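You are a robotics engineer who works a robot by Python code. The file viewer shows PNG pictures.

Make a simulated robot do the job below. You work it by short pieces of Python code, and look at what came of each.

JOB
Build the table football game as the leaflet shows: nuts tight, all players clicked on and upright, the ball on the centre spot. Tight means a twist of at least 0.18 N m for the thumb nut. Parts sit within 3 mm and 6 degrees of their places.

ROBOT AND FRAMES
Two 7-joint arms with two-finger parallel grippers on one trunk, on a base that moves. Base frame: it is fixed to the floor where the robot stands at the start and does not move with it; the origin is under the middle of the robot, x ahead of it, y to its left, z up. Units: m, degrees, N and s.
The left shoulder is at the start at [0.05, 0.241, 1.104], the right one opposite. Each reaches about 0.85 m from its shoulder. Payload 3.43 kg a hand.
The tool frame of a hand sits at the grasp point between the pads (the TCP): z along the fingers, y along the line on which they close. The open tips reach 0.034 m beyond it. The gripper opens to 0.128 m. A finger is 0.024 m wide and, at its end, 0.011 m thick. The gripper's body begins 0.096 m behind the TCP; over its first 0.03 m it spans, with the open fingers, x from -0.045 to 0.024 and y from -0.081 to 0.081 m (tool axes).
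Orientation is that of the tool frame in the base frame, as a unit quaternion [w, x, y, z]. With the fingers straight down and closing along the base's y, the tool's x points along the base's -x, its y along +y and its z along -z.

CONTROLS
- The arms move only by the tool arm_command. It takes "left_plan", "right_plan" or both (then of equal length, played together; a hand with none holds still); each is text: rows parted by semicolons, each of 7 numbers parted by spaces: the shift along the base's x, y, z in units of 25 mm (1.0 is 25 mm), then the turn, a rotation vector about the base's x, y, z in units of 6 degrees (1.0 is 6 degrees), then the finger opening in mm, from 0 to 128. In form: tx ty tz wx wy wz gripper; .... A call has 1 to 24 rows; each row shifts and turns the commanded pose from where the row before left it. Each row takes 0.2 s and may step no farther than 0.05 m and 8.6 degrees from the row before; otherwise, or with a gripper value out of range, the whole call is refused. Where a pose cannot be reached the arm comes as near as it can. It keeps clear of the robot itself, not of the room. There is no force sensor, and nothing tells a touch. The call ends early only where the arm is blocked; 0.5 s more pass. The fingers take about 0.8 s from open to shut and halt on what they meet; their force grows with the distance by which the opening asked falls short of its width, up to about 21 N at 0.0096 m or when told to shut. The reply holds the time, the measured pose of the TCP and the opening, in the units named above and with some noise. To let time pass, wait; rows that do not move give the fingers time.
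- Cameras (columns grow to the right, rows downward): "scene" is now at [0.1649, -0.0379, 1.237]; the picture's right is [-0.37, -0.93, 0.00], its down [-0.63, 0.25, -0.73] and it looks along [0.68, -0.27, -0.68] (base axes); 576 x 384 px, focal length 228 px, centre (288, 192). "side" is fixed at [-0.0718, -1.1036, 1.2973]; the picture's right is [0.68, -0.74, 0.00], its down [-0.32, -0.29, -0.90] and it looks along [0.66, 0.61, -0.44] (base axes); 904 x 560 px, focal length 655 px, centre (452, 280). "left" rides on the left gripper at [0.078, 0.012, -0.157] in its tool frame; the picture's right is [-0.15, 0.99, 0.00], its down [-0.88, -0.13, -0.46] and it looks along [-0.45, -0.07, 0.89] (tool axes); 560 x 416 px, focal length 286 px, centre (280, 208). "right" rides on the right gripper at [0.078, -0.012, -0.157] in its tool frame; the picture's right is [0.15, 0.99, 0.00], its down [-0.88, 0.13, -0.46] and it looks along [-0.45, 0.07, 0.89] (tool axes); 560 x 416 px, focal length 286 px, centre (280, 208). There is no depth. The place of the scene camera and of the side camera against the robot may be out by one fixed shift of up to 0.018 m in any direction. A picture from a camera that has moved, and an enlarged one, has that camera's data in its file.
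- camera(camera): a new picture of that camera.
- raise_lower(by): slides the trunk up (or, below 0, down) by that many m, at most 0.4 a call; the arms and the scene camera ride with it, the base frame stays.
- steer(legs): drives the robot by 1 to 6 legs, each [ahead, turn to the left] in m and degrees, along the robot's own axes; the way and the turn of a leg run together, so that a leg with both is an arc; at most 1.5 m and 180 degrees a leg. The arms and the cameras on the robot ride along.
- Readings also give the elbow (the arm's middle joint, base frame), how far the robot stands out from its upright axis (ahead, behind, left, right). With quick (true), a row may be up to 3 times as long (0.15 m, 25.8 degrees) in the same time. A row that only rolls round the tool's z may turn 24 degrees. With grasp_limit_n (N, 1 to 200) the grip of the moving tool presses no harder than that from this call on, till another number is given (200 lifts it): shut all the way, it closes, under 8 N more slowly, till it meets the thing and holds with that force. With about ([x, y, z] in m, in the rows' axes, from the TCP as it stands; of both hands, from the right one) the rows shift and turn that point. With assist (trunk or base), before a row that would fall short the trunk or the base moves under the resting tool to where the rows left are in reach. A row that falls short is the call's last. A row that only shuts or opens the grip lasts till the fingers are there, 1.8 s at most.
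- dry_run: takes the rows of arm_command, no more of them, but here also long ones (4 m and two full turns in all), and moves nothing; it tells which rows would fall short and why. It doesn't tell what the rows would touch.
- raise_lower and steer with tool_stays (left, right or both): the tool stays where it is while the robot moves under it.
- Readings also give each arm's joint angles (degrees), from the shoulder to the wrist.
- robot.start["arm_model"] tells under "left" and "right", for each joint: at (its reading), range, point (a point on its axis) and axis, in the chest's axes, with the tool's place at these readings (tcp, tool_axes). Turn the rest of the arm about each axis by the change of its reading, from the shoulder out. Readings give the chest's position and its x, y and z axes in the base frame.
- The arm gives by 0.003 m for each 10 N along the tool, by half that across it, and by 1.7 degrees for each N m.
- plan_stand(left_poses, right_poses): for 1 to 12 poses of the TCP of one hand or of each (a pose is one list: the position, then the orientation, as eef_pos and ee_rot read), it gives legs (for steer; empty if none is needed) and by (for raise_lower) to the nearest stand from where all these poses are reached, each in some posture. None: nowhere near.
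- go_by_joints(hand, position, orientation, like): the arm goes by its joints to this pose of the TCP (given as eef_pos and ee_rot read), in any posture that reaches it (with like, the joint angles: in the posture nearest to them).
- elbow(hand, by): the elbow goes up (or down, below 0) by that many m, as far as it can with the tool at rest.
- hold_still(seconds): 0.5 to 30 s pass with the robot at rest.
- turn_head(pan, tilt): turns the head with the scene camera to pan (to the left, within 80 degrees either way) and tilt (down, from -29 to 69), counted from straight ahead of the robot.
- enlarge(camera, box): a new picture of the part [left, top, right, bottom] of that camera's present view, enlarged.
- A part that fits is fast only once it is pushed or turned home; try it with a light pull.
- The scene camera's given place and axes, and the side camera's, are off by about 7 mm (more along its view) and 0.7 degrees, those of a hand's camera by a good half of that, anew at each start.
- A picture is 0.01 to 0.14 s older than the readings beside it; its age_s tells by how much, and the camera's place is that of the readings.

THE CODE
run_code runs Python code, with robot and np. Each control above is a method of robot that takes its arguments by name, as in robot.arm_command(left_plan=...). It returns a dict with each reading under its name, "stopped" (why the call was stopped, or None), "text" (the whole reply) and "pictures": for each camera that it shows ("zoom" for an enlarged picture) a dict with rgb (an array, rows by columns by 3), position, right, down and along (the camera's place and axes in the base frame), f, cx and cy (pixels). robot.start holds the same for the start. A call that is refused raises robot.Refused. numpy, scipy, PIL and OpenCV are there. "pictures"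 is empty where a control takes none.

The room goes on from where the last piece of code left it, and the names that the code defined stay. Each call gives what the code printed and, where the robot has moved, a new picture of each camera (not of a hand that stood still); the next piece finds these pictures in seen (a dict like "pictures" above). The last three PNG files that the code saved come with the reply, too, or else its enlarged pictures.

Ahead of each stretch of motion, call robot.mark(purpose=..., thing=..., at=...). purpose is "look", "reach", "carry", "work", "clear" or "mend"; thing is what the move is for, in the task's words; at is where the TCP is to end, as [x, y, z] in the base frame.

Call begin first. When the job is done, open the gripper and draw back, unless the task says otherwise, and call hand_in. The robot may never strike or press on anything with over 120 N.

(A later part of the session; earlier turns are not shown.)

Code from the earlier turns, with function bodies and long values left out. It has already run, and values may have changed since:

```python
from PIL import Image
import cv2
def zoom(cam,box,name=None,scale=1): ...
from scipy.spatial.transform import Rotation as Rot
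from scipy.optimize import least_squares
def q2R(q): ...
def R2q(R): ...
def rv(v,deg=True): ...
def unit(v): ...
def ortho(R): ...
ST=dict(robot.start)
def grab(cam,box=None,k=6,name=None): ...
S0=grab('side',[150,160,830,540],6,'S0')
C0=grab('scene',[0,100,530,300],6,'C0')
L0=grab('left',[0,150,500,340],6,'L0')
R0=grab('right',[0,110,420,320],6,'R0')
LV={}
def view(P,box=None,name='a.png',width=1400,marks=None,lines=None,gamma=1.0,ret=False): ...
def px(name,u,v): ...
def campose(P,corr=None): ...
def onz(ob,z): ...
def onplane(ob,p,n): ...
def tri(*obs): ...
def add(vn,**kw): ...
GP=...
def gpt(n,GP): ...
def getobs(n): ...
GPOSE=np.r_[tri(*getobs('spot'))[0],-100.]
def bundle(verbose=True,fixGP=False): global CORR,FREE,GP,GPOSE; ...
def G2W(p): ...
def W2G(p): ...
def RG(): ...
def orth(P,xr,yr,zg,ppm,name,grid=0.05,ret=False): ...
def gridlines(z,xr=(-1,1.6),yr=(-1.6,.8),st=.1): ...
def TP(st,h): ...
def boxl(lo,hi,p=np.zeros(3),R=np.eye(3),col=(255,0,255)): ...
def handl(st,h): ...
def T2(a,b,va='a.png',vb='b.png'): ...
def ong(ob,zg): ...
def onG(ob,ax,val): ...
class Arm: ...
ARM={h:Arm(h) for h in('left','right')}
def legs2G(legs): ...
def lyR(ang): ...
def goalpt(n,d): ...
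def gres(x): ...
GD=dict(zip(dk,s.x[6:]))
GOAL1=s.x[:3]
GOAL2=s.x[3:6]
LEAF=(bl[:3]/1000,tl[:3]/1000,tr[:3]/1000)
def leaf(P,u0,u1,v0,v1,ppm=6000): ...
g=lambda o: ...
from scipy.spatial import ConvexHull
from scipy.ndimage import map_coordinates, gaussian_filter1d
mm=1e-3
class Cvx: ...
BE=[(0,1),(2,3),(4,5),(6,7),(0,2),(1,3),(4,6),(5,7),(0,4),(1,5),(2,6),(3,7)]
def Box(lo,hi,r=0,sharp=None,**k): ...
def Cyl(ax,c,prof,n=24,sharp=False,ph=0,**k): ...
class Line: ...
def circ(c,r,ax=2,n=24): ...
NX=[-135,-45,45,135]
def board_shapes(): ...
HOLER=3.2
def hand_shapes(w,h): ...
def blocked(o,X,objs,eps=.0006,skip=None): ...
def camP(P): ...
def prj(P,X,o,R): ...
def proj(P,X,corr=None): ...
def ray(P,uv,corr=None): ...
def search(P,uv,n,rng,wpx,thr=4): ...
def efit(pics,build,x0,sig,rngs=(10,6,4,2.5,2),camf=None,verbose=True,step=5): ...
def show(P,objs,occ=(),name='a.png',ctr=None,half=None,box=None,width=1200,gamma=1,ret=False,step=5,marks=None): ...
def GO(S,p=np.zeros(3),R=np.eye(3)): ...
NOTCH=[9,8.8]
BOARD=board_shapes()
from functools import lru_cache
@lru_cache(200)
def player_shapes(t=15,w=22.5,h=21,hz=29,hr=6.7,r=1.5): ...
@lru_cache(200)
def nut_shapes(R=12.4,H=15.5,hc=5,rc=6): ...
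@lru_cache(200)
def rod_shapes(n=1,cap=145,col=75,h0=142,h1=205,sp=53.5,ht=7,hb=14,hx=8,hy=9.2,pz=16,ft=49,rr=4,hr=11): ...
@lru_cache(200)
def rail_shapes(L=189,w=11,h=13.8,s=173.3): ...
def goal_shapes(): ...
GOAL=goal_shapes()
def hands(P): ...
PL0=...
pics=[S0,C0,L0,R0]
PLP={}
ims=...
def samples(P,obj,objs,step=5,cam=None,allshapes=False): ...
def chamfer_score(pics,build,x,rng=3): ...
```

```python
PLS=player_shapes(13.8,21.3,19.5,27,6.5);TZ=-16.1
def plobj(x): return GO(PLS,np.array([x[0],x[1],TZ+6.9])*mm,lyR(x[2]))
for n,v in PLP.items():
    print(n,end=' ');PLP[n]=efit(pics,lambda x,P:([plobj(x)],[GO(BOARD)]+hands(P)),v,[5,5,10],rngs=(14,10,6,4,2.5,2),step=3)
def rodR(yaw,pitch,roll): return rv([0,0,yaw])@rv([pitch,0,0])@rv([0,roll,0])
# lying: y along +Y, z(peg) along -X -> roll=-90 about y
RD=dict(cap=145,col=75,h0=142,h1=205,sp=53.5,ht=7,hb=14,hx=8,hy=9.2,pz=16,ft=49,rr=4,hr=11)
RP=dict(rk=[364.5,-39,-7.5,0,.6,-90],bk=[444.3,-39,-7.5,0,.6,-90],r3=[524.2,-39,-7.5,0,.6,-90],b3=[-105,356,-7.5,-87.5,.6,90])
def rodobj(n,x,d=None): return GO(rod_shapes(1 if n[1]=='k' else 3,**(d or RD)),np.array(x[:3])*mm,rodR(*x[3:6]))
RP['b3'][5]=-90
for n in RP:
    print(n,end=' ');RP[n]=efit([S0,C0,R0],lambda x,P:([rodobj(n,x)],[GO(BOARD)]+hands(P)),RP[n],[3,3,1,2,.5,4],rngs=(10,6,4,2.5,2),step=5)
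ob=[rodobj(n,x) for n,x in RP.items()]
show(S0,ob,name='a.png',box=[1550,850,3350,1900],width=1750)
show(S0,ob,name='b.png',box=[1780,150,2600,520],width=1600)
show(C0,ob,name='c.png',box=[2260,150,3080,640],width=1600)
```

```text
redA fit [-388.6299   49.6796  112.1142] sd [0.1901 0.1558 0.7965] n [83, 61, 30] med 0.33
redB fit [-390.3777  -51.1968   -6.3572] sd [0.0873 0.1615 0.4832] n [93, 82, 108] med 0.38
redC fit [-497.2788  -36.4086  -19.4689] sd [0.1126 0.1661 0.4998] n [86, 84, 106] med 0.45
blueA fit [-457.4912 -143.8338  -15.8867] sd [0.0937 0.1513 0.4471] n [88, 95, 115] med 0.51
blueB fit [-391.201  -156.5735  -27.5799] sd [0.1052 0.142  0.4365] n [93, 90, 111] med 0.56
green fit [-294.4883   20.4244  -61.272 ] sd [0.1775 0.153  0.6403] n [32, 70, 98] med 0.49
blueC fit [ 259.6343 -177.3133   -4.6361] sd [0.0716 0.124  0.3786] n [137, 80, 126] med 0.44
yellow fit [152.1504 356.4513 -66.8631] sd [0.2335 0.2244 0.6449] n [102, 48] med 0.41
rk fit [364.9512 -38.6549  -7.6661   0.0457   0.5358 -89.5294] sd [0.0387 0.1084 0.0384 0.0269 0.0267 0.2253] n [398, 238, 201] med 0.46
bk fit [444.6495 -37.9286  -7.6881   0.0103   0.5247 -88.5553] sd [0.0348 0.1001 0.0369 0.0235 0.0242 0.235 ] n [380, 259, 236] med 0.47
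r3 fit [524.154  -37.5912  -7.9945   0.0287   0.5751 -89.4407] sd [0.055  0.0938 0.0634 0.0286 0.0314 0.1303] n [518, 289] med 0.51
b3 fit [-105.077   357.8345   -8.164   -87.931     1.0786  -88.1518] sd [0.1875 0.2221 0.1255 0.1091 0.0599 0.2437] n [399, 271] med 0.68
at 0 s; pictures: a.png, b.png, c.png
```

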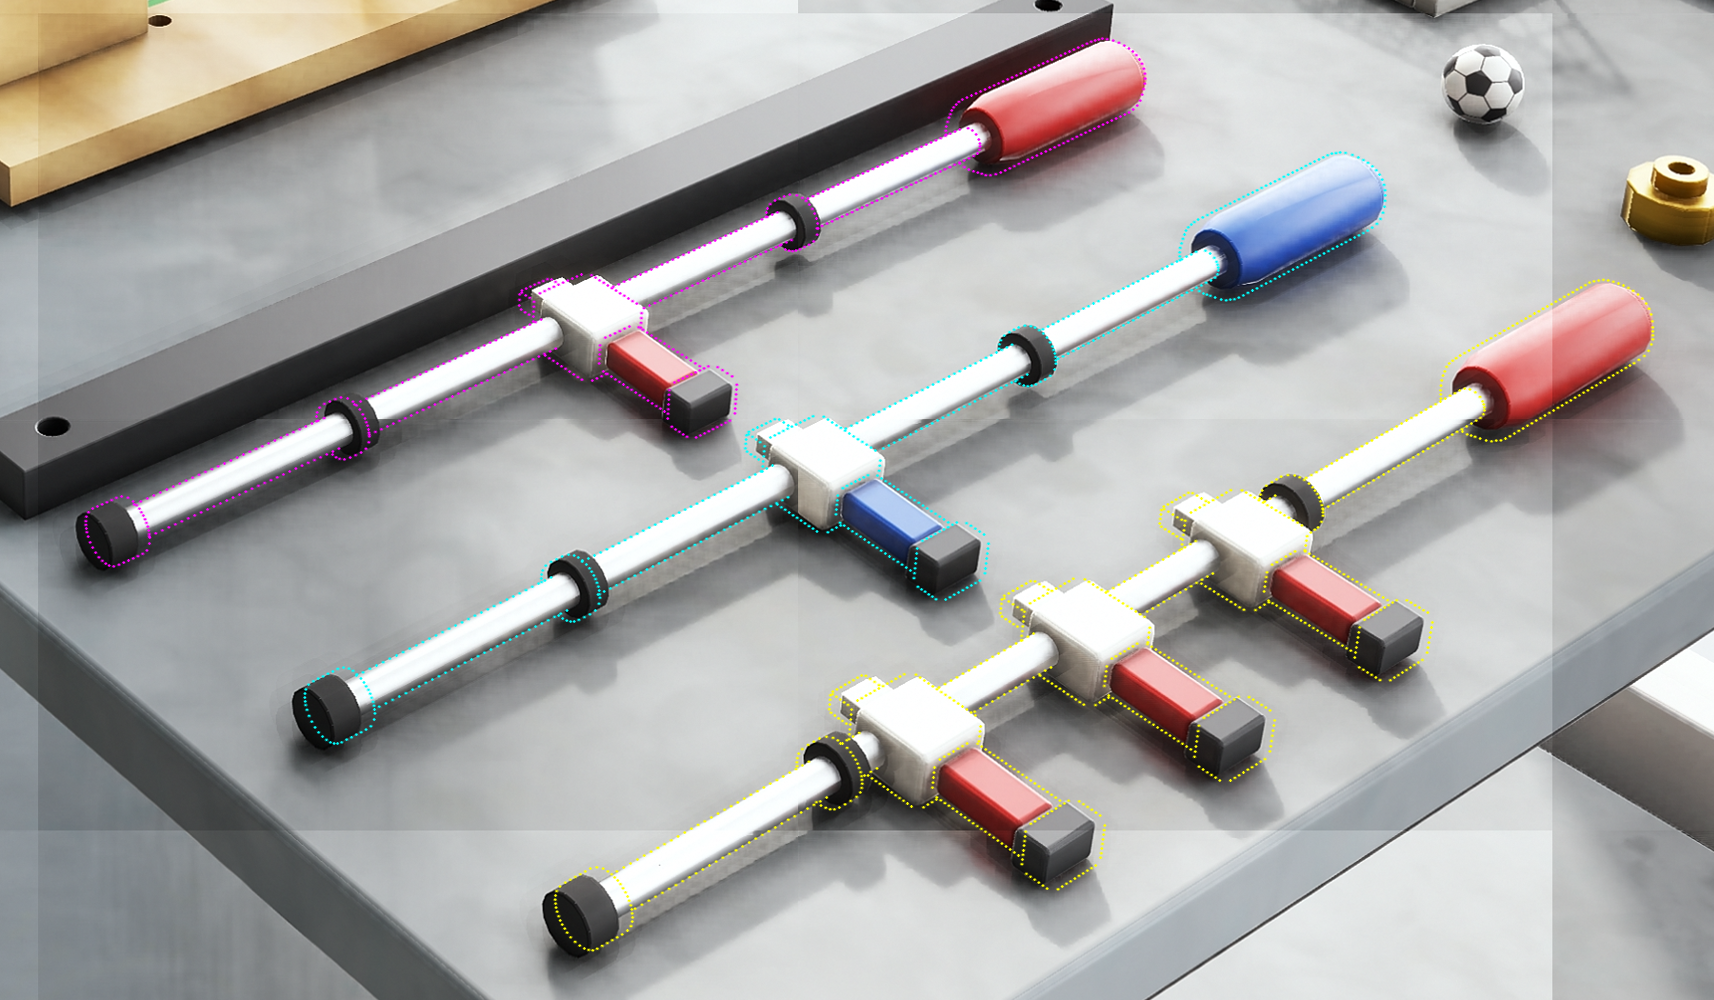

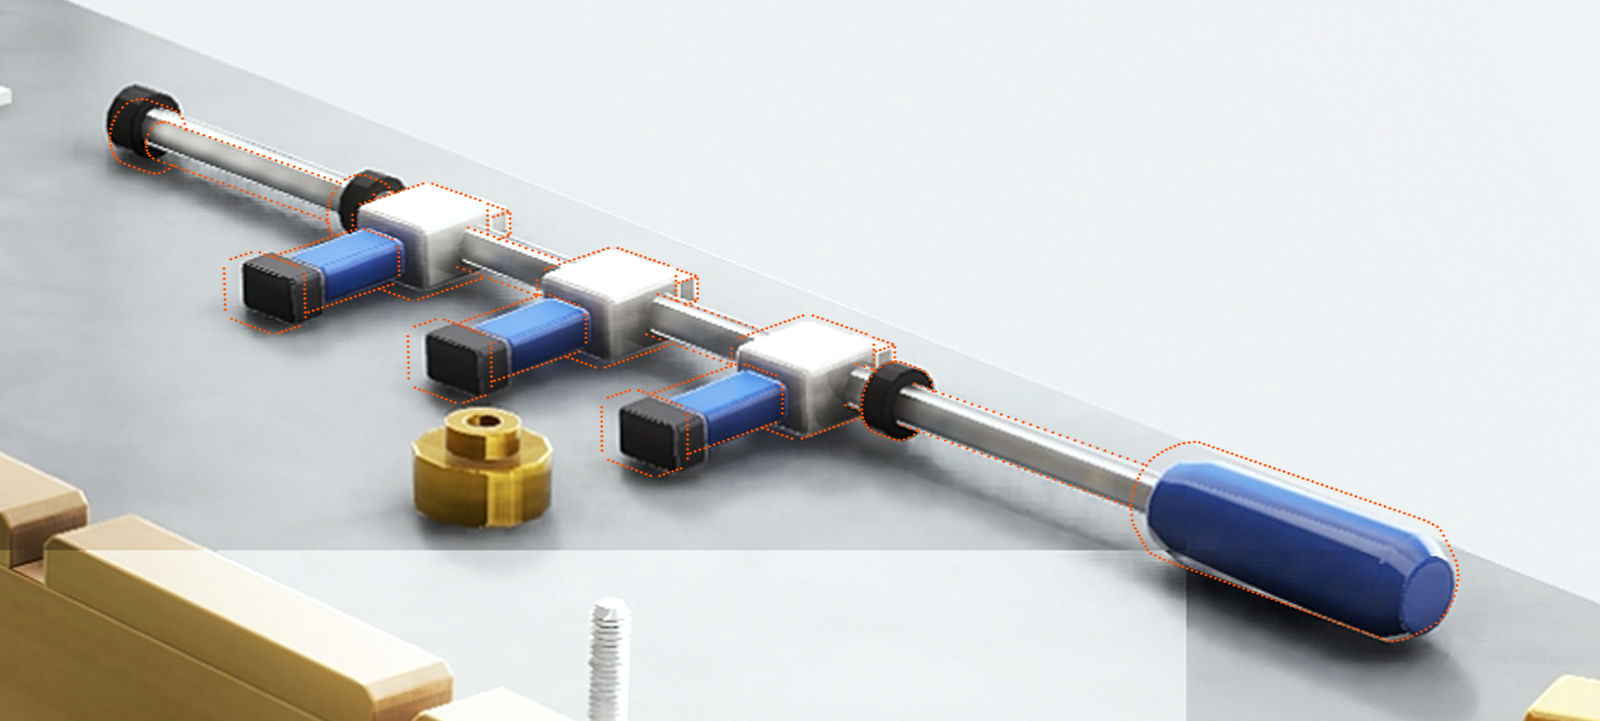

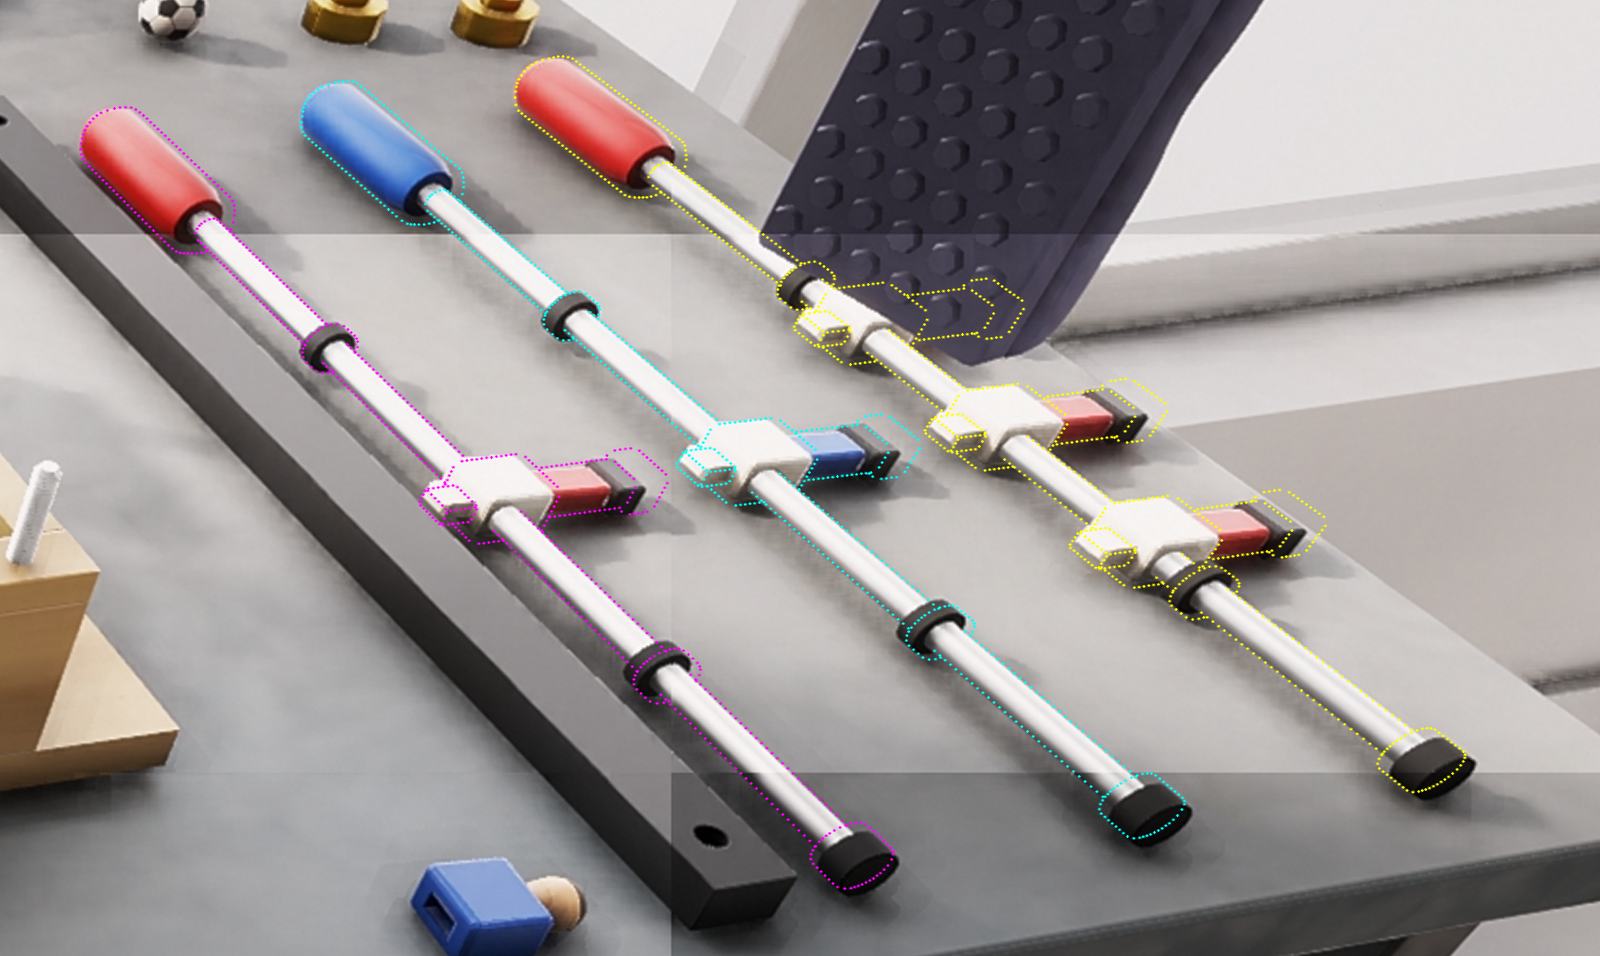

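```python
RD=dict(cap=147.5,col=75,h0=145,h1=204.5,sp=53.5,ht=6,hb=14.3,hx=7.3,hy=9.2,pz=14.5,ft=46,rr=4,hr=10)
def dimfit(D,score,steps=(.6,.3),keys=None):
    D=dict(D);best=score(D)
    for st in steps:
        for k in keys or D:
            for sg in(1,-1):
                imp=False
                while True:
                    E=dict(D);E[k]=round(D[k]+sg*st,2);s=score(E)
                    if s>best+.3: best,D,imp=s,E,True
                    else: break
                if imp: break
    return D
for it in range(2):
    for n in RP:
        RP[n]=efit([S0,C0,R0],lambda x,P:([rodobj(n,x)],[GO(BOARD)]+hands(P)),RP[n],[3,3,1,2,.5,4],rngs=(8,4,2.5,2),step=5,verbose=it==1)
    if it==0: RD=dimfit(RD,lambda D:sum(chamfer_score([S0,C0],lambda x,P:([rodobj(n,RP[n],D)],[]),0) for n in('bk','r3')))
print(RD)
FLIP=rv([180,0,0])
ND=dict(R=12.4,H=15.5,hc=5,rc=6)
def nutobj(x,D=None):
    D=D or ND;return GO(nut_shapes(**D),np.array([x[0],x[1],TZ+D['H']])*mm,rv([0,0,x[2]])@FLIP)
NP={}
for n,v in dict(nut1=W2G(FREE['nut1']),nut2=ong(getobs('nut2')[0],-.5)*mm,nut3=W2G(FREE['nut3']),nut4=W2G(FREE['nut4'])).items():
    b=lambda x,P:([nutobj(x)],[GO(BOARD)])
    c=[efit(pics,b,[v[0]*1e3,v[1]*1e3,a],[3,3,8],rngs=(4,3,2),step=3,verbose=False) for a in(0,10,20)]
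    NP[n]=max(c,key=lambda x:chamfer_score(pics,b,x));print(n,NP[n])
ND=dimfit(ND,lambda D:sum(chamfer_score(pics,lambda x,P:([nutobj(NP[n],D)],[GO(BOARD)]),0) for n in NP),(.4,.2));print(ND)
RLD=dict(L=189,w=11,h=13.8,s=173.3)
def railobj(x,D=None): return GO(rail_shapes(**(D or RLD)),np.array([x[0],x[1],TZ])*mm,rv([0,0,x[2]]))
RL={}
for n,v in dict(r1=[329.5,.9,90],r2=[389,370.6,0]).items(): RL[n]=efit([S0,C0],lambda x,P:([railobj(x)],hands(P)+[rodobj('rk',RP['rk'])]),v,[3,3,1],rngs=(6,4,2))
RLD=dimfit(RLD,lambda D:sum(chamfer_score([S0,C0],lambda x,P:([railobj(RL[n],D)],hands(P)),0) for n in RL),(.4,.2));print(RLD)
for r in(10,10.5,11):
    BALL=efit([S0,C0],lambda x,P:([GO([Cvx([[0,0,0]],r)],x*mm)],[]),[430.8,238.5,-5.6],[2,2,2],rngs=(4,2),step=3)
ims=[[show(P,[nutobj(x)],[GO(BOARD)],ctr=G2W(np.r_[x[:2],-8]*mm),half=.02,width=400,ret=True,step=6)[:398,:398] for n,x in NP.items()] for P in pics[:2]]
Image.fromarray(np.vstack([np.hstack(r) for r in ims])).save('a.png')
ob=[rodobj(n,x) for n,x in RP.items()]
show(S0,ob,name='b.png',box=[2250,1150,3150,1850],width=1500)
```

```text
fit [364.9373 -36.7812  -7.6649   0.0583   0.5255 -86.6691] sd [0.035  0.0723 0.0353 0.0233 0.0222 0.2252] n [501, 275, 263] med 0.39
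fit [444.6228 -36.8083  -7.6887   0.0096   0.5422 -87.0527] sd [0.0328 0.0695 0.0344 0.0192 0.0198 0.2403] n [520, 273, 292] med 0.42
fit [524.1085 -36.2744  -8.0054   0.0422   0.5565 -87.9789] sd [0.0468 0.072  0.0554 0.0208 0.024  0.1234] n [759, 340] med 0.38
fit [-104.6994  359.2174   -7.6997  -88.3237    0.4459  -84.36  ] sd [0.1634 0.1822 0.1083 0.0788 0.0471 0.2186] n [488, 324] med 0.63
{'cap': 147.5, 'col': 74.1, 'h0': 144.4, 'h1': 204.5, 'sp': 54.1, 'ht': 5.4, 'hb': 14.3, 'hx': 7.3, 'hy': 9.5, 'pz': 14.2, 'ft': 46, 'rr': 4, 'hr': 10}
nut1 [-366.5243    2.9449   21.2497]
nut2 [-56.2397 281.1141  18.1487]
nut3 [495.2621 232.7349   9.2763]
nut4 [544.9261 218.5721   5.5112]
{'R': 12.6, 'H': 15.7, 'hc': 5, 'rc': 6.6}
fit [329.5955   0.6143  90.0411] sd [0.0439 0.0727 0.0214] n [526, 394] med 0.41
fit [389.5479 369.803    0.0735] sd [0.1023 0.0765 0.0355] n [532, 151] med 0.74
{'L': 189, 'w': 10.8, 'h': 13.6, 's': 173.1}
fit [430.7202 238.8498  -5.9147] sd [0.234  0.3751 0.242 ] n [58, 30] med 0.56
fit [430.4521 239.3285  -5.4416] sd [0.2141 0.3397 0.2258] n [76, 31] med 0.57
fit [430.5747 238.762   -5.6774] sd [0.257  0.4146 0.262 ] n [81, 32] med 0.26
at 0 s; pictures: a.png, b.png
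```

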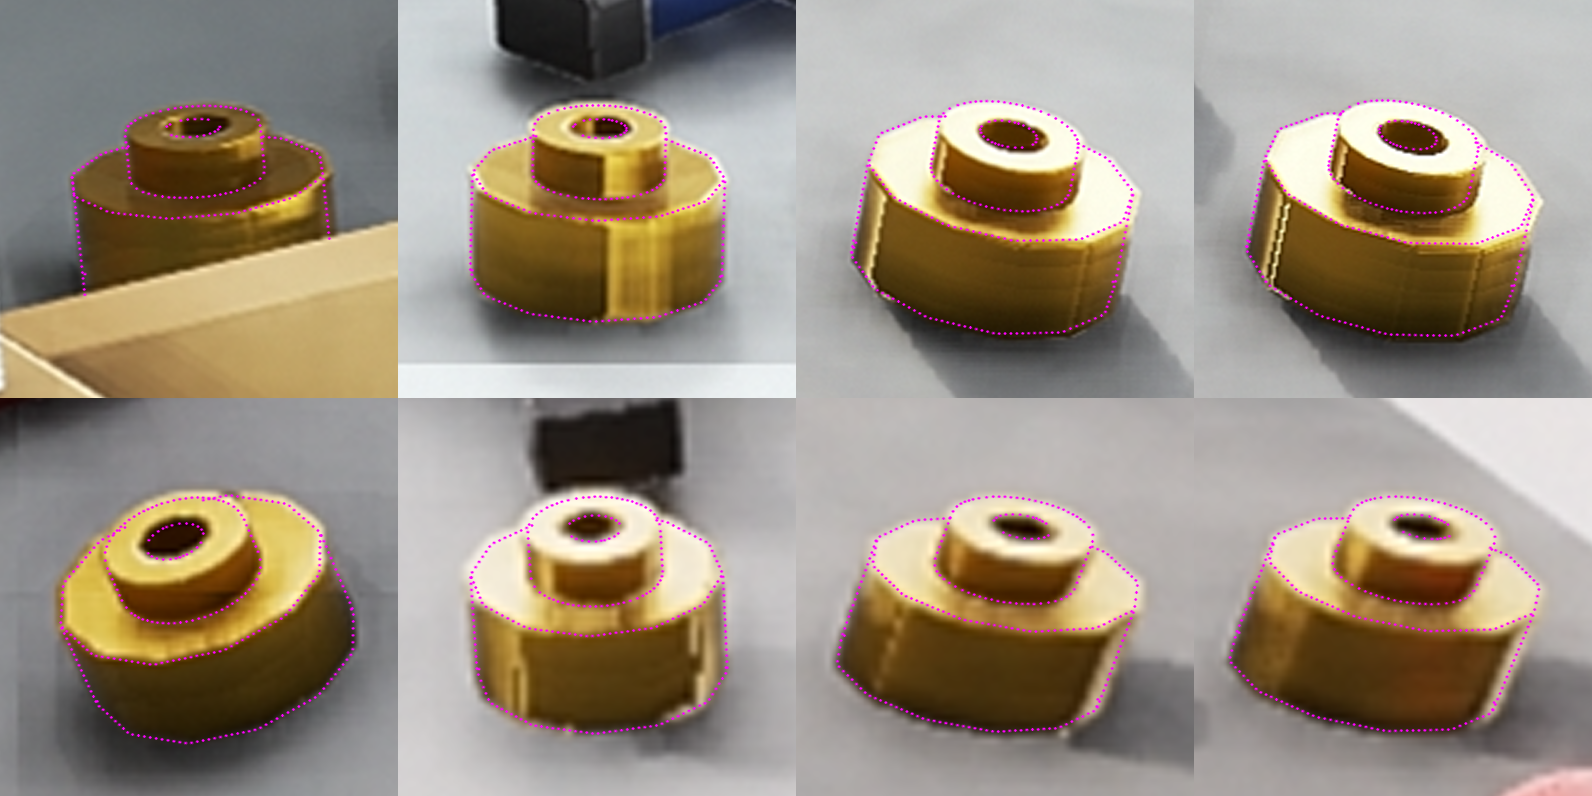

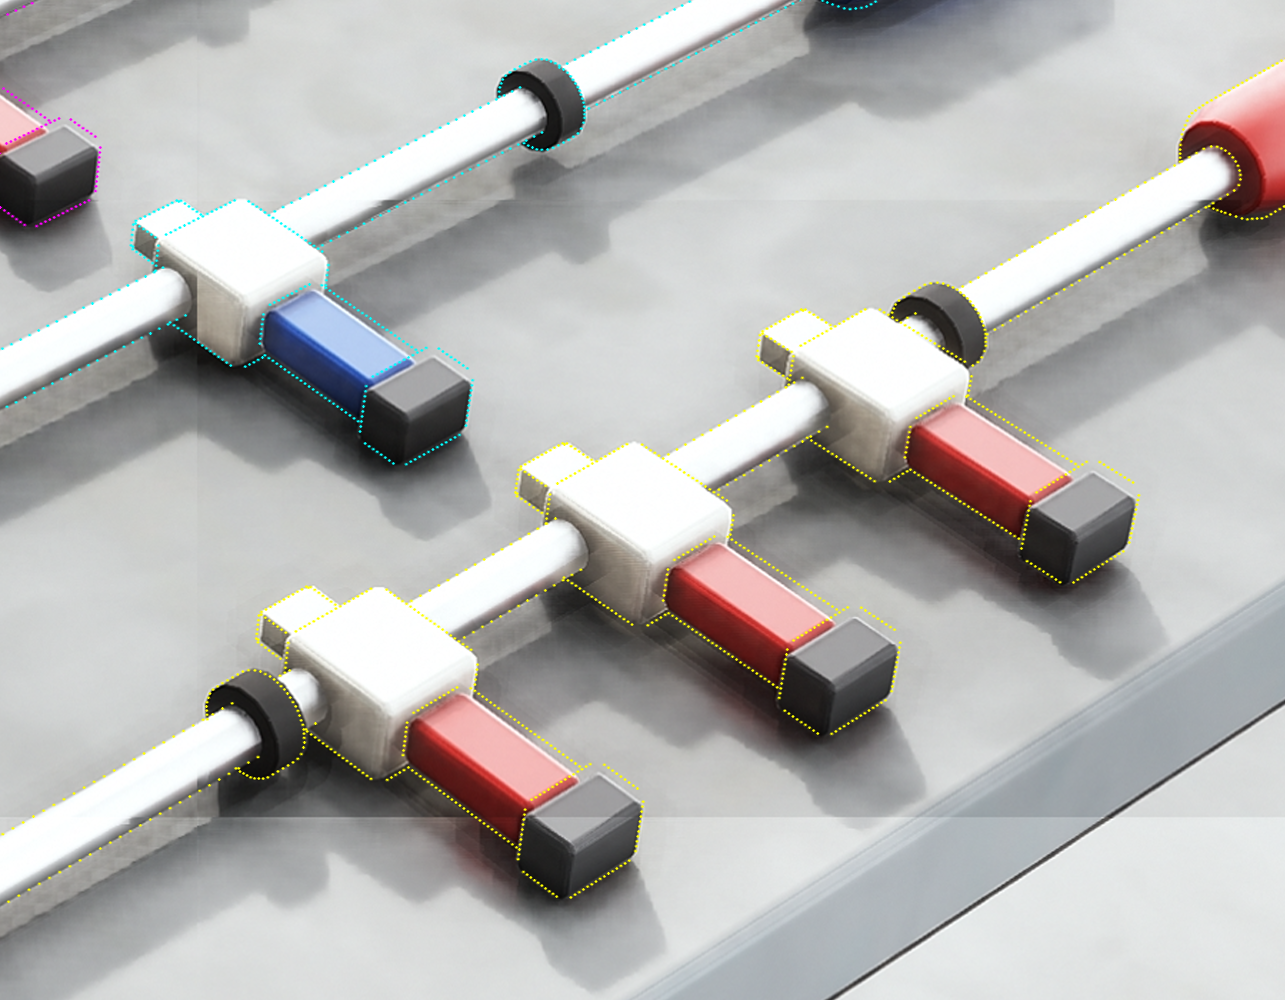

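```python
ND=dict(R=12.7,H=15.9,hc=5,rc=6.7);BALLS=[Cvx([[0,0,0]],11)]
bl,tl,tr=[np.array(a)*1e3 for a in LEAF];br=bl+tr-tl
GOALH=[Cvx(np.vstack([c.V for c in GOAL])*1e3,0)]
# OBJ in G frame: name -> [shapes,p(m),R]
OBJ=dict(board=[BOARD,np.zeros(3),np.eye(3)],
 table=[[Box([-700,-203,TZ-26],[590,400,TZ],fit=False)],np.zeros(3),np.eye(3)],
 leaflet=[[Cvx([bl,tl,tr,br,bl+[-25,190,-4],br+[-25,190,-4]],0,fit=False)],np.zeros(3),np.eye(3)],
 room=[[Box([-1000,-1500,-800],[-525,-568,1200],fit=False),Box([-1100,-1500,-800],[-900,900,1500],fit=False),Box([-1100,480,-800],[2500,900,1500],fit=False)],np.zeros(3),np.eye(3)],
 ball=[BALLS,BALL*mm,np.eye(3)])
def toG(ob): return [ob[0],W2G(ob[1]),RG().T@ob[2]]
for n,x in PLP.items(): OBJ[n]=toG(plobj(x))
for n,x in RP.items(): OBJ[n]=toG(rodobj(n,x))
for n,x in NP.items(): OBJ[n]=toG(nutobj(x))
for n,x in RL.items(): OBJ['rail'+n[1]]=toG(railobj(x))
for n,x in (('goal1',GOAL1),('goal2',GOAL2)): OBJ[n]=[GOAL,np.array([x[0],x[1],TZ+4])*mm,lyR(x[2])]
def WO(n): return GO(*OBJ[n])
def surf(lo,hi,st):
    ax=[np.linspace(a,b,max(2,int(abs(b-a)/st)+2)) for a,b in zip(lo,hi)];X=np.stack(np.meshgrid(*ax),-1).reshape(-1,3)
    m=np.zeros(len(X),bool)
    for i in range(3): m|=(X[:,i]==ax[i][0])|(X[:,i]==ax[i][-1])
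    return X[m]
@lru_cache(300)
def handpts(w,h):
    w=w/2;F=[];sy=1 if h=='left' else -1
    for s in(1,-1): F+=[surf([-12,s*w,0],[12,s*(w+11),34],4),surf([-18,s*w,-96],[12,s*(w+17),0],7)]
    B=[surf([-45,-81,-126],[24,81,-96],14),surf([-48,-62,-200],[45,62,-126],18),surf([55,sy*12-25,-190],[103,sy*12+25,-140],12),surf([-45,-45,-280],[45,45,-200],20)]
    return np.vstack(F)*mm,np.vstack(B)*mm
def sdist(X,S,p,R):
    Xl=(X-p)@R;d=1e9;c0=Xl.mean(0);r0=np.linalg.norm(Xl-c0,axis=1).max()
    for c in S:
        if c.eq is None or np.linalg.norm(c.c-c0)-c.rad-r0>.06: continue
        m=np.linalg.norm(Xl-c.c,axis=1)<c.rad+.06
        if m.any(): d=min(d,((Xl[m]@c.eq[:,:3].T+c.eq[:,3]).max(1)-c.r).min())
    return d
def shapepts(S,st=.004):
    X=[]
    for c in S:
        if isinstance(c,Line): continue
        V=c.V;X.append(V)
        if len(V)<=8: E=[(i,j) for i in range(len(V)) for j in range(i)]
        else: E=[(i,j) for i in range(0,len(V),2) for j in range(0,i,16) if np.linalg.norm(V[i]-V[j])>.02][:24]
        for i,j in E: X.append(np.linspace(V[i],V[j],int(np.linalg.norm(V[i]-V[j])/st)+2))
    return np.vstack(X)
HELD={'left':None,'right':None}  # (name,p_tool,R_tool)
def clear(h,poses,ignore=(),held=None,top=4,pr=True):
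    held=held or HELD[h];out={}
    hp=None
    if held: hp=shapepts(OBJ[held[0]][0])@held[2].T+held[1]
    for i,(p,R,w) in enumerate(poses):
        F,B=handpts(int(round(w)),h)
        for nm,X in(('fing',F),('body',B))+((('held',hp),) if held else ()):
            X=X@R.T+p
            for n,(S,po,Ro) in OBJ.items():
                if n in ignore or any(v and v[0]==n for v in list(HELD.values())+[held]): continue
                d=sdist(X,S,po,Ro)
                if d<out.get((nm,n),(1e9,))[0]: out[(nm,n)]=(d,i)
    L=sorted(out.items(),key=lambda t:t[1][0])
    if pr: print(' clear',h,['%s-%s %.0f@%d'%(k[0],k[1],v[0]*1e3,v[1]) for k,v in L[:top] if v[0]<.05])
    return L[0][1][0] if L else 1
def toolR(z,x):
    z=unit(z);x=np.array(x,float);x=unit(x-z*(x@z));return np.array([x,np.cross(z,x),z]).T
def dirv(a): return np.array([np.cos(np.radians(a)),np.sin(np.radians(a)),0])
UP=np.array([0,0,1.])
def lean(az,tilt,cam=1):
    """hand leans toward azimuth az by tilt; cam=+1: camera on the lean (lower) side, -1 upper side"""
    t=np.radians(tilt);z=-(UP*np.cos(t)+dirv(az)*np.sin(t));return toolR(z,cam*(dirv(az)*np.cos(t)-UP*np.sin(t)))
def chestG(base=None):
    if base is None: return W2G(ST['chest position']),RG().T@ortho(np.array(ST['chest axes']).T)
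    return np.array([base[0]*mm,base[1]*mm,(base[3] if len(base)>3 else 1.1036)-GPOSE[2]]),rv([0,0,base[2]])
def qnow(h): return np.radians(ST[h+'_joint angles'])
def ikpath(h,poses,base=None,q=None,pr=True):
    c,Rc=chestG(base);q=qnow(h) if q is None else q;Q=[];E=[]
    for p,R,*_ in poses:
        q,e=ARM[h].ik((p-c)@Rc,Rc.T@R,q,it=30,null=.03);Q.append(q);E.append(e)
    Q=np.array(Q);E=np.array(E)
    if pr: print(' ik',h,'maxerr %.1f@%d'%(E.max()*1e3,E.argmax()),'end',np.degrees(q).round(0),'min j4 %.0f'%np.degrees(Q[:,3].min()),'j7 %.0f..%.0f'%(np.degrees(Q[:,6].min()),np.degrees(Q[:,6].max())),'j6 %.0f..%.0f'%(np.degrees(Q[:,5].min()),np.degrees(Q[:,5].max())))
    return Q,E
def iksols(h,p,R,base=None,n=30):
    c,Rc=chestG(base);A=ARM[h];rs=np.random.RandomState(0);S=[]
    for i in range(n):
        q,e=A.ik((p-c)@Rc,Rc.T@R,A.lim[:,0]+(.15+.7*rs.rand(7))*(A.lim[:,1]-A.lim[:,0]),it=80,null=.08)
        if e<1e-3 and not any(np.abs(q-s).max()<.5 for s in S): S.append(q)
    return [np.degrees(s).round(0) for s in S]
def lerp(a,b,t): return (a[0]*(1-t)+b[0]*t,Rot.from_rotvec(Rot.from_matrix(b[1]@a[1].T).as_rotvec()*t).as_matrix()@a[1],a[2]*(1-t)+b[2]*t)
def pdist(a,b,v=.045,w=8.): return max(np.linalg.norm(a[0]-b[0])/v,np.degrees(np.linalg.norm(Rot.from_matrix(b[1]@a[1].T).as_rotvec()))/w)
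def path(W,v=.045,w=8.,blend=.45,slow=.35,n=None,slow0=.4):
    """W: [(p,R,grip)] incl. start; corner-blended, eased; returns poses after each row"""
    D=[W[0]];L=[pdist(a,b,v,w)+1e-9 for a,b in zip(W[:-1],W[1:])]
    for i in range(1,len(W)):
        if i<len(W)-1:
            r=min(blend*min(L[i-1],L[i]),2.5);A=lerp(W[i-1],W[i],1-r/L[i-1]);B=lerp(W[i],W[i+1],r/L[i]);s=D[-1]
            D+=[lerp(s,A,t) for t in np.linspace(0,1,12)[1:]]+[lerp(lerp(A,W[i],t),lerp(W[i],B,t),t) for t in np.linspace(0,1,12)[1:]]
        else:
            s=D[-1];D+=[lerp(s,W[i],t) for t in np.linspace(0,1,12)[1:]]
    s=np.r_[0,np.cumsum([pdist(a,b,v,w)+1e-9 for a,b in zip(D[:-1],D[1:])])];T=s[-1]
    ss=np.linspace(0,T,400);vel=np.minimum(1,np.minimum(np.sqrt(slow0**2+.9*ss),np.sqrt(slow**2*.5+.55*(T-ss))));tt=np.r_[0,np.cumsum(np.diff(ss)/((vel[1:]+vel[:-1])/2))]
    N=max(n or 1,int(np.ceil(tt[-1])));out=[]
    for x in np.interp(np.arange(1,N+1)/N*tt[-1],tt,ss):
        j=min(np.searchsorted(s,x,'right')-1,len(D)-2);out.append(lerp(D[j],D[j+1],min(1,(x-s[j])/(s[j+1]-s[j]))))
    out[-1]=W[-1];return out
# goal grasp: tool z in goal frame tilted by a from -x_g toward -z_g ; tip centre at (tx,tz)
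def goalgrasp(a,cam,tx=15,tz=22):
    t=np.radians(a);z=-np.array([np.cos(t),0,np.sin(t)]);R=toolR(z,cam*np.array([-np.sin(t),0,np.cos(t)]));return np.array([tx,0,tz])*mm-z*.034,R
def comp(A,B): return A[0]+A[1]@B[0],A[1]@B[1]
def inv(A): return -A[1].T@A[0],A[1].T
GT=dict(goal1=(np.array([-GP['HX'],0,0]),rv([0,0,180])),goal2=(np.array([GP['HX'],0,0]),np.eye(3)))
B0=(-130,-437,90)
for n,h,al in(('goal1','left',(20,30,35)),('goal2','right',(45,55))):
  for a in al:
    for cam in(1,-1):
        g=goalgrasp(a,cam);pk=comp(OBJ[n][1:],g);pl=comp(GT[n],g)
        print(n,a,cam);clear(h,[pk+(90,)],ignore=[n]);clear(h,[pl+(80,)],ignore=[n])
        print('  pick',iksols(h,*pk,B0,12));print('  place',iksols(h,*pl,B0,12))
```

```text
goal1 20 1
 clear left ['fing-table 15@0', 'body-leaflet 22@0']
 clear left ['fing-board 7@0', 'body-nut1 24@0', 'body-green 27@0', 'fing-table 27@0']
  pick [array([-63., 144.,   7.,  59., -23.,  77.,   7.]), array([ 109.,   49., -142.,   59.,  -51.,   86.,   19.]), array([  80.,   -1.,   83.,   59.,  -90., -107.,  144.]), array([  91.,   56., -103.,   59.,  105.,  -98., -155.]), array([  97.,    2.,  113.,   59., -119.,  -91.,  149.]), array([ 69.,  54., -60.,  58., -98., 112.,  26.])]
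  place [array([ 16.,  15.,   1.,  95., -93.,  96., -70.]), array([ 38.,  53., -55.,  95., 131., -55.,  96.]), array([  16.,    6.,    9.,   95.,   78., -106.,  109.]), array([ 57.,  57., -81.,  95., -32.,  48., -95.]), array([ 27.,  46., -36.,  95., -62.,  64., -77.]), array([ 101.,  -19.,  144.,   95.,  -77., -107.,   15.]), array([ 19.,  35., -20.,  95., 105., -76., 108.])]
goal1 20 -1
 clear left ['fing-table 15@0']
 clear left ['body-table 1@0', 'fing-board 7@0', 'body-redA 8@0', 'body-nut1 13@0']
  pick [array([  68.,   54.,  -60.,   58.,  -98.,  112., -154.]), array([ 105.,   52., -130.,   58.,  -59.,   90., -159.]), array([-63., 144.,   7.,  59., 157., -77.,   7.]), array([104.,   6., 128.,  58.,  46.,  84., 154.]), array([  76.,    0.,   76.,   58.,  -82., -111.,  -35.]), array([  68.,   54.,  -60.,   59.,   82., -112.,   26.])]
  place [array([  17.,    5.,   11.,   95.,   76., -107.,  -71.]), array([ 53.,  57., -76.,  95., -35.,  49.,  87.]), array([ 100.,  -20.,  142.,   95.,  -76., -108., -165.]), array([  98.,   48., -139.,   95., -161.,  -45., -133.]), array([ 19.,  34., -18.,  95., 104., -77., -71.])]
goal1 30 1
 clear left ['body-leaflet -9@0', 'fing-table 13@0']
 clear left ['fing-board 5@0', 'fing-table 28@0', 'fing-green 36@0', 'body-nut1 48@0']
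  pick [array([ 97.,  18., 141.,  33.,  31.,  99., -14.]), array([  83.,   11.,   91.,   33.,  -98., -112.,  157.]), array([  89.,   43., -111.,   33.,  114., -107., -168.]), array([ 82.,  44., -89.,  33., -83., 112.,  14.])]
  place [array([  19.,   18.,   -4.,  101., -100.,   97.,  -62.]), array([  80.,   57., -105.,  101.,  149.,  -40.,   92.]), array([  19.,   10.,    3.,  101.,   74., -105.,  116.]), array([ 71.,  58., -93., 101., -41.,  43., -82.])]
goal1 30 -1
 clear left ['fing-table 13@0', 'body-leaflet 36@0']
 clear left ['fing-board 5@0', 'body-redA 22@0', 'body-nut1 25@0', 'body-redB 26@0']
  pick [array([  82.,   44.,  -89.,   33.,  -83.,  112., -166.]), array([  92.,   42., -120.,   33.,  -59.,  105., -169.]), array([ 95.,  16., 133.,  33.,  40., 100., 164.]), array([  83.,   11.,   92.,   33.,  -98., -112.,  -23.]), array([  82.,   44.,  -89.,   33.,   98., -112.,   14.])]
  place [array([  19.,   10.,    3.,  101.,   74., -105.,  -64.]), array([  95.,   53., -125.,  101.,  -12.,   36.,   77.]), array([ 29.,  44., -34., 101., 104., -69., -63.])]
goal1 35 1
 clear left ['body-leaflet -27@0', 'fing-table 12@0']
 clear left ['fing-board 5@0', 'fing-table 28@0', 'fing-green 38@0']
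  pick []
  place [array([  21.,   19.,   -7.,  103., -102.,   98.,  -58.]), array([  96.,   53., -122.,  103.,  154.,  -35.,   91.]), array([  21.,   13.,   -1.,  103.,   72., -105.,  120.]), array([ 78.,  57., -99., 103., -45.,  42., -75.])]
goal1 35 -1
 clear left ['fing-table 12@0', 'body-leaflet 20@0']
 clear left ['fing-board 5@0', 'fing-table 28@0', 'body-nut1 38@0', 'body-redA 40@0']
  pick []
  place [array([  21.,   13.,   -1.,  103.,   72., -105.,  -60.]), array([ 104.,   49., -134.,  103.,  -11.,   33.,   79.]), array([ 35.,  47., -40., 103., 102., -67., -58.])]
goal2 45 1
 clear right ['fing-table 11@0', 'fing-ball 35@0', 'fing-rail2 39@0', 'body-rk 49@0']
 clear right ['fing-board 3@0', 'fing-table 30@0']
  pick [array([ 98.,   9., 140.,  51., -80., -35., -81.]), array([ 71.,  -0.,  76.,  51., 150.,  60., 123.]), array([ 99.,  10., 142.,  51.,  98.,  34.,  99.]), array([ 51.,  19.,  16.,  51.,  17., -63., -24.]), array([ 65.,   2.,  63.,  51., -20., -62., -51.]), array([ 56.,  42., -39.,  51.,  55., -49.,  -1.])]
  place [array([ 34.,  67., -31.,  82., -64.,  89., -86.]), array([  24.,   50.,   -1.,   82.,   95., -107.,   99.]), array([ 68.,  75., -79.,  82., -48.,  77., -93.]), array([ -62.,  112.,   34.,   82.,  -24.,   67., -108.]), array([  95.,   -1.,  114.,   82.,  -90., -111.,   12.]), array([ -52.,  139.,   -9.,   82., -158.,  -67.,   41.])]
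goal2 45 -1
 clear right ['fing-table 11@0', 'fing-ball 30@0', 'fing-rail2 39@0']
 clear right ['fing-board 3@0', 'fing-table 30@0']
  pick [array([  50.,   33.,  -13.,   51., -141.,   56.,  -10.]), array([  98.,   42., -140.,   51.,  -51.,   17.,   -3.]), array([ 61.,   4.,  52.,  51., -12., -64., 135.]), array([ 75.,  -1.,  85.,  51., -37., -57., 118.]), array([ 98.,   9., 140.,  51., -80., -35.,  99.])]
  place [array([ 113.,   70., -139.,   82.,  -28.,   69.,   75.]), array([  25.,   55.,   -7.,   82.,  101., -102.,  -81.]), array([  95.,   -1.,  114.,   82.,  -90., -111., -168.]), array([-52., 138.,  -8.,  82.,  19.,  66.,  42.])]
goal2 55 1
 clear right ['fing-table 9@0', 'body-rk 15@0', 'body-rail1 21@0', 'fing-ball 28@0']
 clear right ['fing-board 2@0', 'fing-table 31@0']
  pick [array([  99.,   46., -144.,   60.,   10.,   -2.,  116.]), array([ 85.,  -2., 113.,  60., 145.,  49.,  89.]), array([ 98.,   8., 142.,  60., 129.,  37.,  71.]), array([  72.,   54.,  -88.,   60., -113.,   20., -156.]), array([ 43.,  15.,  25.,  60.,  20., -56., -33.]), array([ 58.,  -1.,  61.,  60.,  -4., -59., -58.]), array([  54.,   50.,  -54.,   60., -122.,   30., -169.]), array([ 49.,  48., -42.,  60.,  55., -34.,   6.])]
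  place [array([ 45.,  71., -45.,  89., -69.,  85., -79.]), array([ 117.,   71., -137.,   89.,  -43.,   66.,  -92.]), array([  26.,   52.,   -6.,   89.,   90., -106.,  105.]), array([ 77.,  76., -86.,  89., -58.,  75., -83.]), array([-59., 110.,  38.,  89., -40.,  65., -93.]), array([  92.,  -10.,  104.,   89.,  -85., -110.,   12.])]
goal2 55 -1
 clear right ['fing-table 9@0', 'fing-ball 23@0', 'body-rk 38@0', 'body-bk 40@0']
 clear right ['fing-board 2@0', 'fing-table 31@0']
  pick [array([  40.,   27.,    3.,   60., -146.,   50.,  -17.]), array([  99.,   46., -144.,   60.,    9.,   -2.,  -63.]), array([ 57.,  -0.,  59.,  60.,  -3., -59., 123.]), array([  85.,   53., -114.,   60.,   70.,  -12., -145.]), array([  54.,   51.,  -54.,   60.,   58.,  -30., -169.]), array([  68.,   54.,  -82.,   60., -114.,   22.,   22.]), array([ 98.,   8., 141.,  60., -51., -38.,  71.])]
  place [array([ 114.,   72., -133.,   89.,  -45.,   67.,   89.]), array([ 30.,  61., -18.,  89.,  99., -96., -76.]), array([  92.,  -11.,  104.,   89.,  -85., -111., -168.])]
at 0 s; pictures: none, as the robot has not moved
```

```python
LOG=[]
CMD={}
def upd(r,sync=()):
    global ST
    ST={k:v for k,v in r.items()};LOG.append({k:v for k,v in r.items() if k!='pictures'})
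    for h in sync: p,R=TP(ST,h);CMD[h]=(p,R,CMD[h][2] if h in CMD else 128.)
    if r['stopped']: print('STOPPED:',r['stopped']);print(r['text'])
upd(robot.start,('left','right'))
def baseG():
    c,Rc=chestG();return c[0]*1e3,c[1]*1e3,np.degrees(np.arctan2(Rc[1,0],Rc[0,0]))
def simlegs(b,legs,n=10):
    x,y,t=b;T=[]
    for a,d in legs:
        for i in range(n):
            t+=d/n/2;x+=a*1e3/n*np.cos(np.radians(t));y+=a*1e3/n*np.sin(np.radians(t));t+=d/n/2;T.append((x,y,t))
    return np.array(T)
def twoarc(b,tg,sg=1):
    f=lambda v:simlegs(b,[[v[0],v[1]],[v[0],tg[2]-b[2]-v[1]]])[-1][:2]-np.array(tg[:2])
    v=least_squares(f,[.15*sg,0]).x;return [[round(v[0],4),round(v[1],1)],[round(v[0],4),round(tg[2]-b[2]-v[1],1)]]
def footprint(T):
    C=np.array([[210,190],[210,-190],[100,250],[100,-250],[-280,200],[-280,-200],[0,300],[0,-300]])
    X=np.array([np.array([x,y])+C@rv([0,0,t])[:2,:2].T for x,y,t in T]);return X[:,:6,1].max(),X[...,0].min()
print(baseG());legs=twoarc(baseG(),(-130,-447,90));print(legs,footprint(simlegs(baseG(),legs)))
tcpL=G2W([-.59,.015,.03])
robot.mark(purpose='reach',thing='goal',at=[float(v) for v in tcpL])
r=robot.steer(legs=legs);upd(r,('left','right'));print(r['text']);print(baseG())
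```

```text
(np.float64(-166.82806212889702), np.float64(-709.9156797710903), np.float64(100.25811316218258))
[[np.float64(0.1341), np.float64(-31.3)], [np.float64(0.1341), np.float64(21.1)]] (np.float64(-236.73244325953908), np.float64(-470.6897321944638))
STOPPED: stopped in leg 2: the robot was blocked (the scanner: something stands in the base's way); the commanded pose is now the measured one
t: 6.7
left_eef_pos: [0.6544, -0.1131, 1.1052]
left_ee_rot: [0.0, 0.141, 0.99, 0.0]
left_grip_width: 0.1279
left_joint angles: [116.8, 22.4, -82.8, 85.2, -65.6, 108.4, -111.6]
left_elbow: [0.6114, 0.1655, 1.2371]
right_eef_pos: [0.4437, -0.3692, 1.1258]
right_ee_rot: [-0.001, 0.141, 0.99, 0.0]
right_grip_width: 0.1283
right_joint angles: [-7.8, 138.4, 44.4, 114.9, -34.5, 91.0, -131.0]
right_elbow: [0.1872, -0.5235, 1.3388]
trunk travel left (down, up): [-0.275, 0.126]
robot x, y, heading: [0.2136, -0.0745, -15.9]
stands out: [0.477, 0.28, 0.405, 0.509]
chest position: [0.2152, -0.0745, 1.1037]
chest axes: [[0.9602, -0.2793, 0.0], [0.2793, 0.9602, 0.0], [0.0, 0.0, 1.0]]
head pan, tilt: [-21.8, 42.8]
stopped in leg 2: the robot was blocked (the scanner: something stands in the base's way); the commanded pose is now the measured one
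t: 6.7
left_eef_pos: [0.6544, -0.1131, 1.1052]
left_ee_rot: [0.0, 0.141, 0.99, 0.0]
left_grip_width: 0.1279
left_joint angles: [116.8, 22.4, -82.8, 85.2, -65.6, 108.4, -111.6]
left_elbow: [0.6114, 0.1655, 1.2371]
right_eef_pos: [0.4437, -0.3692, 1.1258]
right_ee_rot: [-0.001, 0.141, 0.99, 0.0]
right_grip_width: 0.1283
right_joint angles: [-7.8, 138.4, 44.4, 114.9, -34.5, 91.0, -131.0]
right_elbow: [0.1872, -0.5235, 1.3388]
trunk travel left (down, up): [-0.275, 0.126]
robot x, y, heading: [0.2136, -0.0745, -15.9]
stands out: [0.477, 0.28, 0.405, 0.509]
chest position: [0.2152, -0.0745, 1.1037]
chest axes: [[0.9602, -0.2793, 0.0], [0.2793, 0.9602, 0.0], [0.0, 0.0, 1.0]]
head pan, tilt: [-21.8, 42.8]
stopped in leg 2: the robot was blocked (the scanner: something stands in the base's way); the commanded pose is now the measured one
(np.float64(-132.37841747415004), np.float64(-484.17239197904615), np.float64(84.03961994083326))
at 7 s; pictures: scene, right, left, side
```

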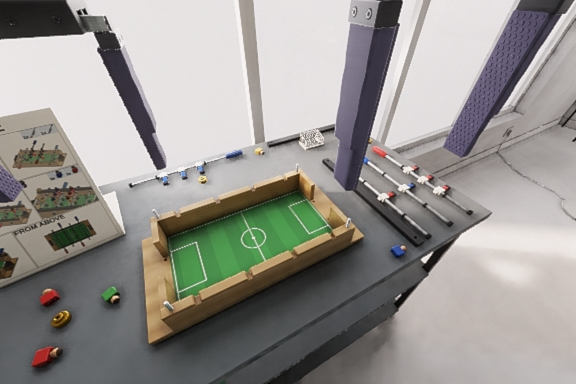

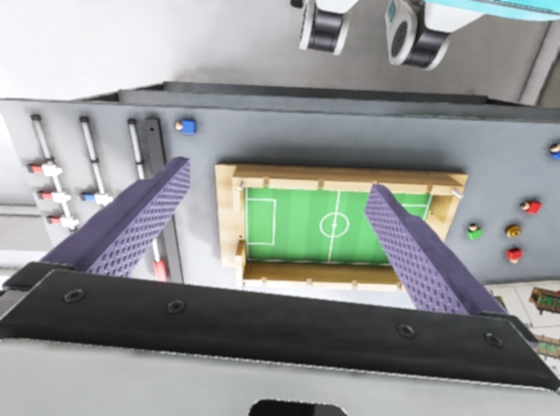

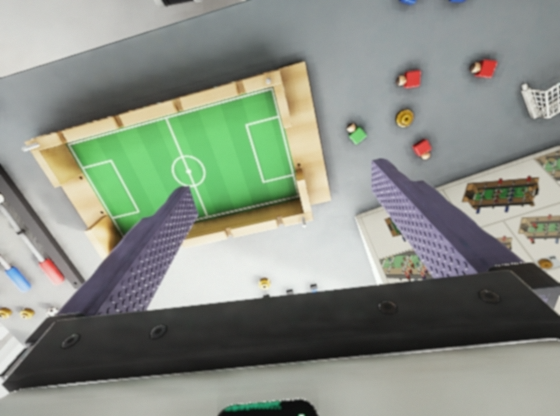

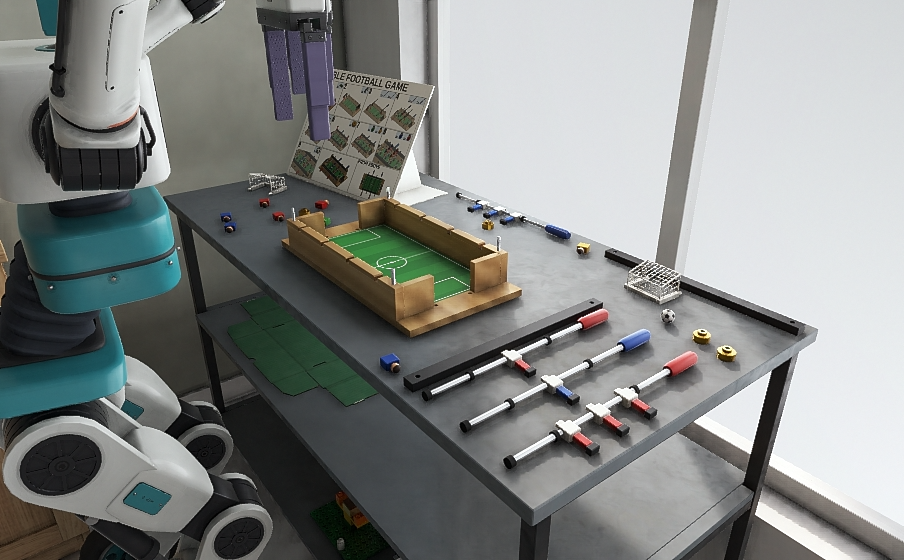

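```python
def bbox(P0,X,pad=8):
    uv=proj(P0,np.array(X))/P0['k'];return [uv[:,0].min()-pad,uv[:,1].min()-pad,uv[:,0].max()+pad,uv[:,1].max()+pad]
def snap(cam):
    p=robot.camera(camera=cam)['pictures'][cam]
    return dict(cam=cam,rgb=p['rgb'],f=p['f'],cx=p['cx'],cy=p['cy'],k=1,x0=0,y0=0,pos=np.array(p['position']),R=ortho(np.array([p['right'],p['down'],p['along']]).T),st={a:b for a,b in ST.items() if a not in('pictures','text')})
L1=grab('left',[0,40,560,300],3,'L1');R1=grab('right',[10,100,560,300],3,'R1');C1=grab('scene',[0,110,500,380],3,'C1')
def locate(P,sig=(.004,.006),rngs=(16,10,6,4,2.5,2),extra=None,verbose=True,step=6):
    P.pop('d',None);o,R=campose(P);occ=hands(P)+[WO(n) for n in OBJ if n not in('board','table','room','leaflet') and not any(v and v[0]==n for v in HELD.values())]+(extra or [])
    x=efit([P],lambda x,P:([WO('board')],occ),np.zeros(6),[sig[0]]*3+[sig[1]]*3,rngs=rngs,camf=lambda x,P:(o+x[:3],Rot.from_rotvec(x[3:]).as_matrix()@R),verbose=False,step=step)
    P['d']=x
    if verbose: print('locate',P['cam'],'shift mm',x[:3]*1e3,'rot deg',np.degrees(x[3:]),'score %.0f'%chamfer_score([P],lambda x,P:([WO('board')],occ),0))
    return x
for P in(L0,R0,C0,S0,L1,R1,C1): locate(P)
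show(L1,[WO('board')],hands(L1),'a.png',width=1680);show(R1,[WO('board')],hands(R1),'b.png',width=1650)
for n,h,al in(('goal1','left',(10,15,20,)),('goal2','right',(45,55))):
  for a in al:
        g=goalgrasp(a,1,11);pk=comp(OBJ[n][1:],g);pl=comp(GT[n],g)
        print(n,a,'pick',iksols(h,*pk,None,12))
```

```text
locate left shift mm [ 0.0971  0.461  -3.5188] rot deg [-0.1327 -0.1822 -0.0746] score 1636
locate right shift mm [-2.5943  1.0193 -3.6105] rot deg [-0.102  -0.4222 -0.0071] score 1036
locate scene shift mm [ 1.4114  1.1741 -0.2616] rot deg [-0.0729  0.0633 -0.0934] score 1469
locate side shift mm [ 1.6673  0.8148 -1.353 ] rot deg [0.0357 0.0036 0.0247] score 2675
locate left shift mm [-1.2159  1.2034 -2.6533] rot deg [-0.1298 -0.1762 -0.0932] score 1895
locate right shift mm [-0.7304  1.2668 -1.8257] rot deg [-0.1339 -0.1535  0.0142] score 1348
locate scene shift mm [ 2.743   1.2461 -0.9685] rot deg [-0.0934 -0.0133 -0.1129] score 1590
goal1 10 pick [array([  51.,   58.,  -33.,   68., -112.,  111.,   28.]), array([ 72.,  66., -72.,  68., -92.,  98.,  31.]), array([  78.,    1.,   80.,   68.,  -81., -103.,  141.]), array([  80.,   67.,  -83.,   68.,   92.,  -95., -149.]), array([ -61.,  122.,   31.,   68.,  123.,  -75., -156.])]
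goal1 15 pick [array([-63., 131.,  21.,  59., -41.,  77.,  16.]), array([ 81.,  62., -85.,  59., -85.,  99.,  26.]), array([  79.,    5.,   81.,   59.,  -84., -105.,  146.]), array([  83.,   62.,  -88.,   59.,   96.,  -98., -154.]), array([ -63.,  131.,   21.,   59.,  139.,  -77., -164.]), array([  97.,    7.,  113.,   59., -117.,  -86.,  149.]), array([  65.,   59.,  -55.,   59., -101.,  108.,   26.])]
goal1 20 pick [array([ 106.,   50., -142.,   48.,  -49.,   89.,   15.]), array([  80.,   10.,   82.,   48.,  -86., -108.,  151.]), array([  85.,   57.,  -92.,   48.,   99., -102., -159.]), array([  96.,   13.,  117.,   48., -123.,  -92.,  155.]), array([  69.,   54.,  -57.,   48., -102.,  111.,   21.])]
goal2 45 pick []
goal2 55 pick []
at 7 s; pictures: a.png, b.png
```

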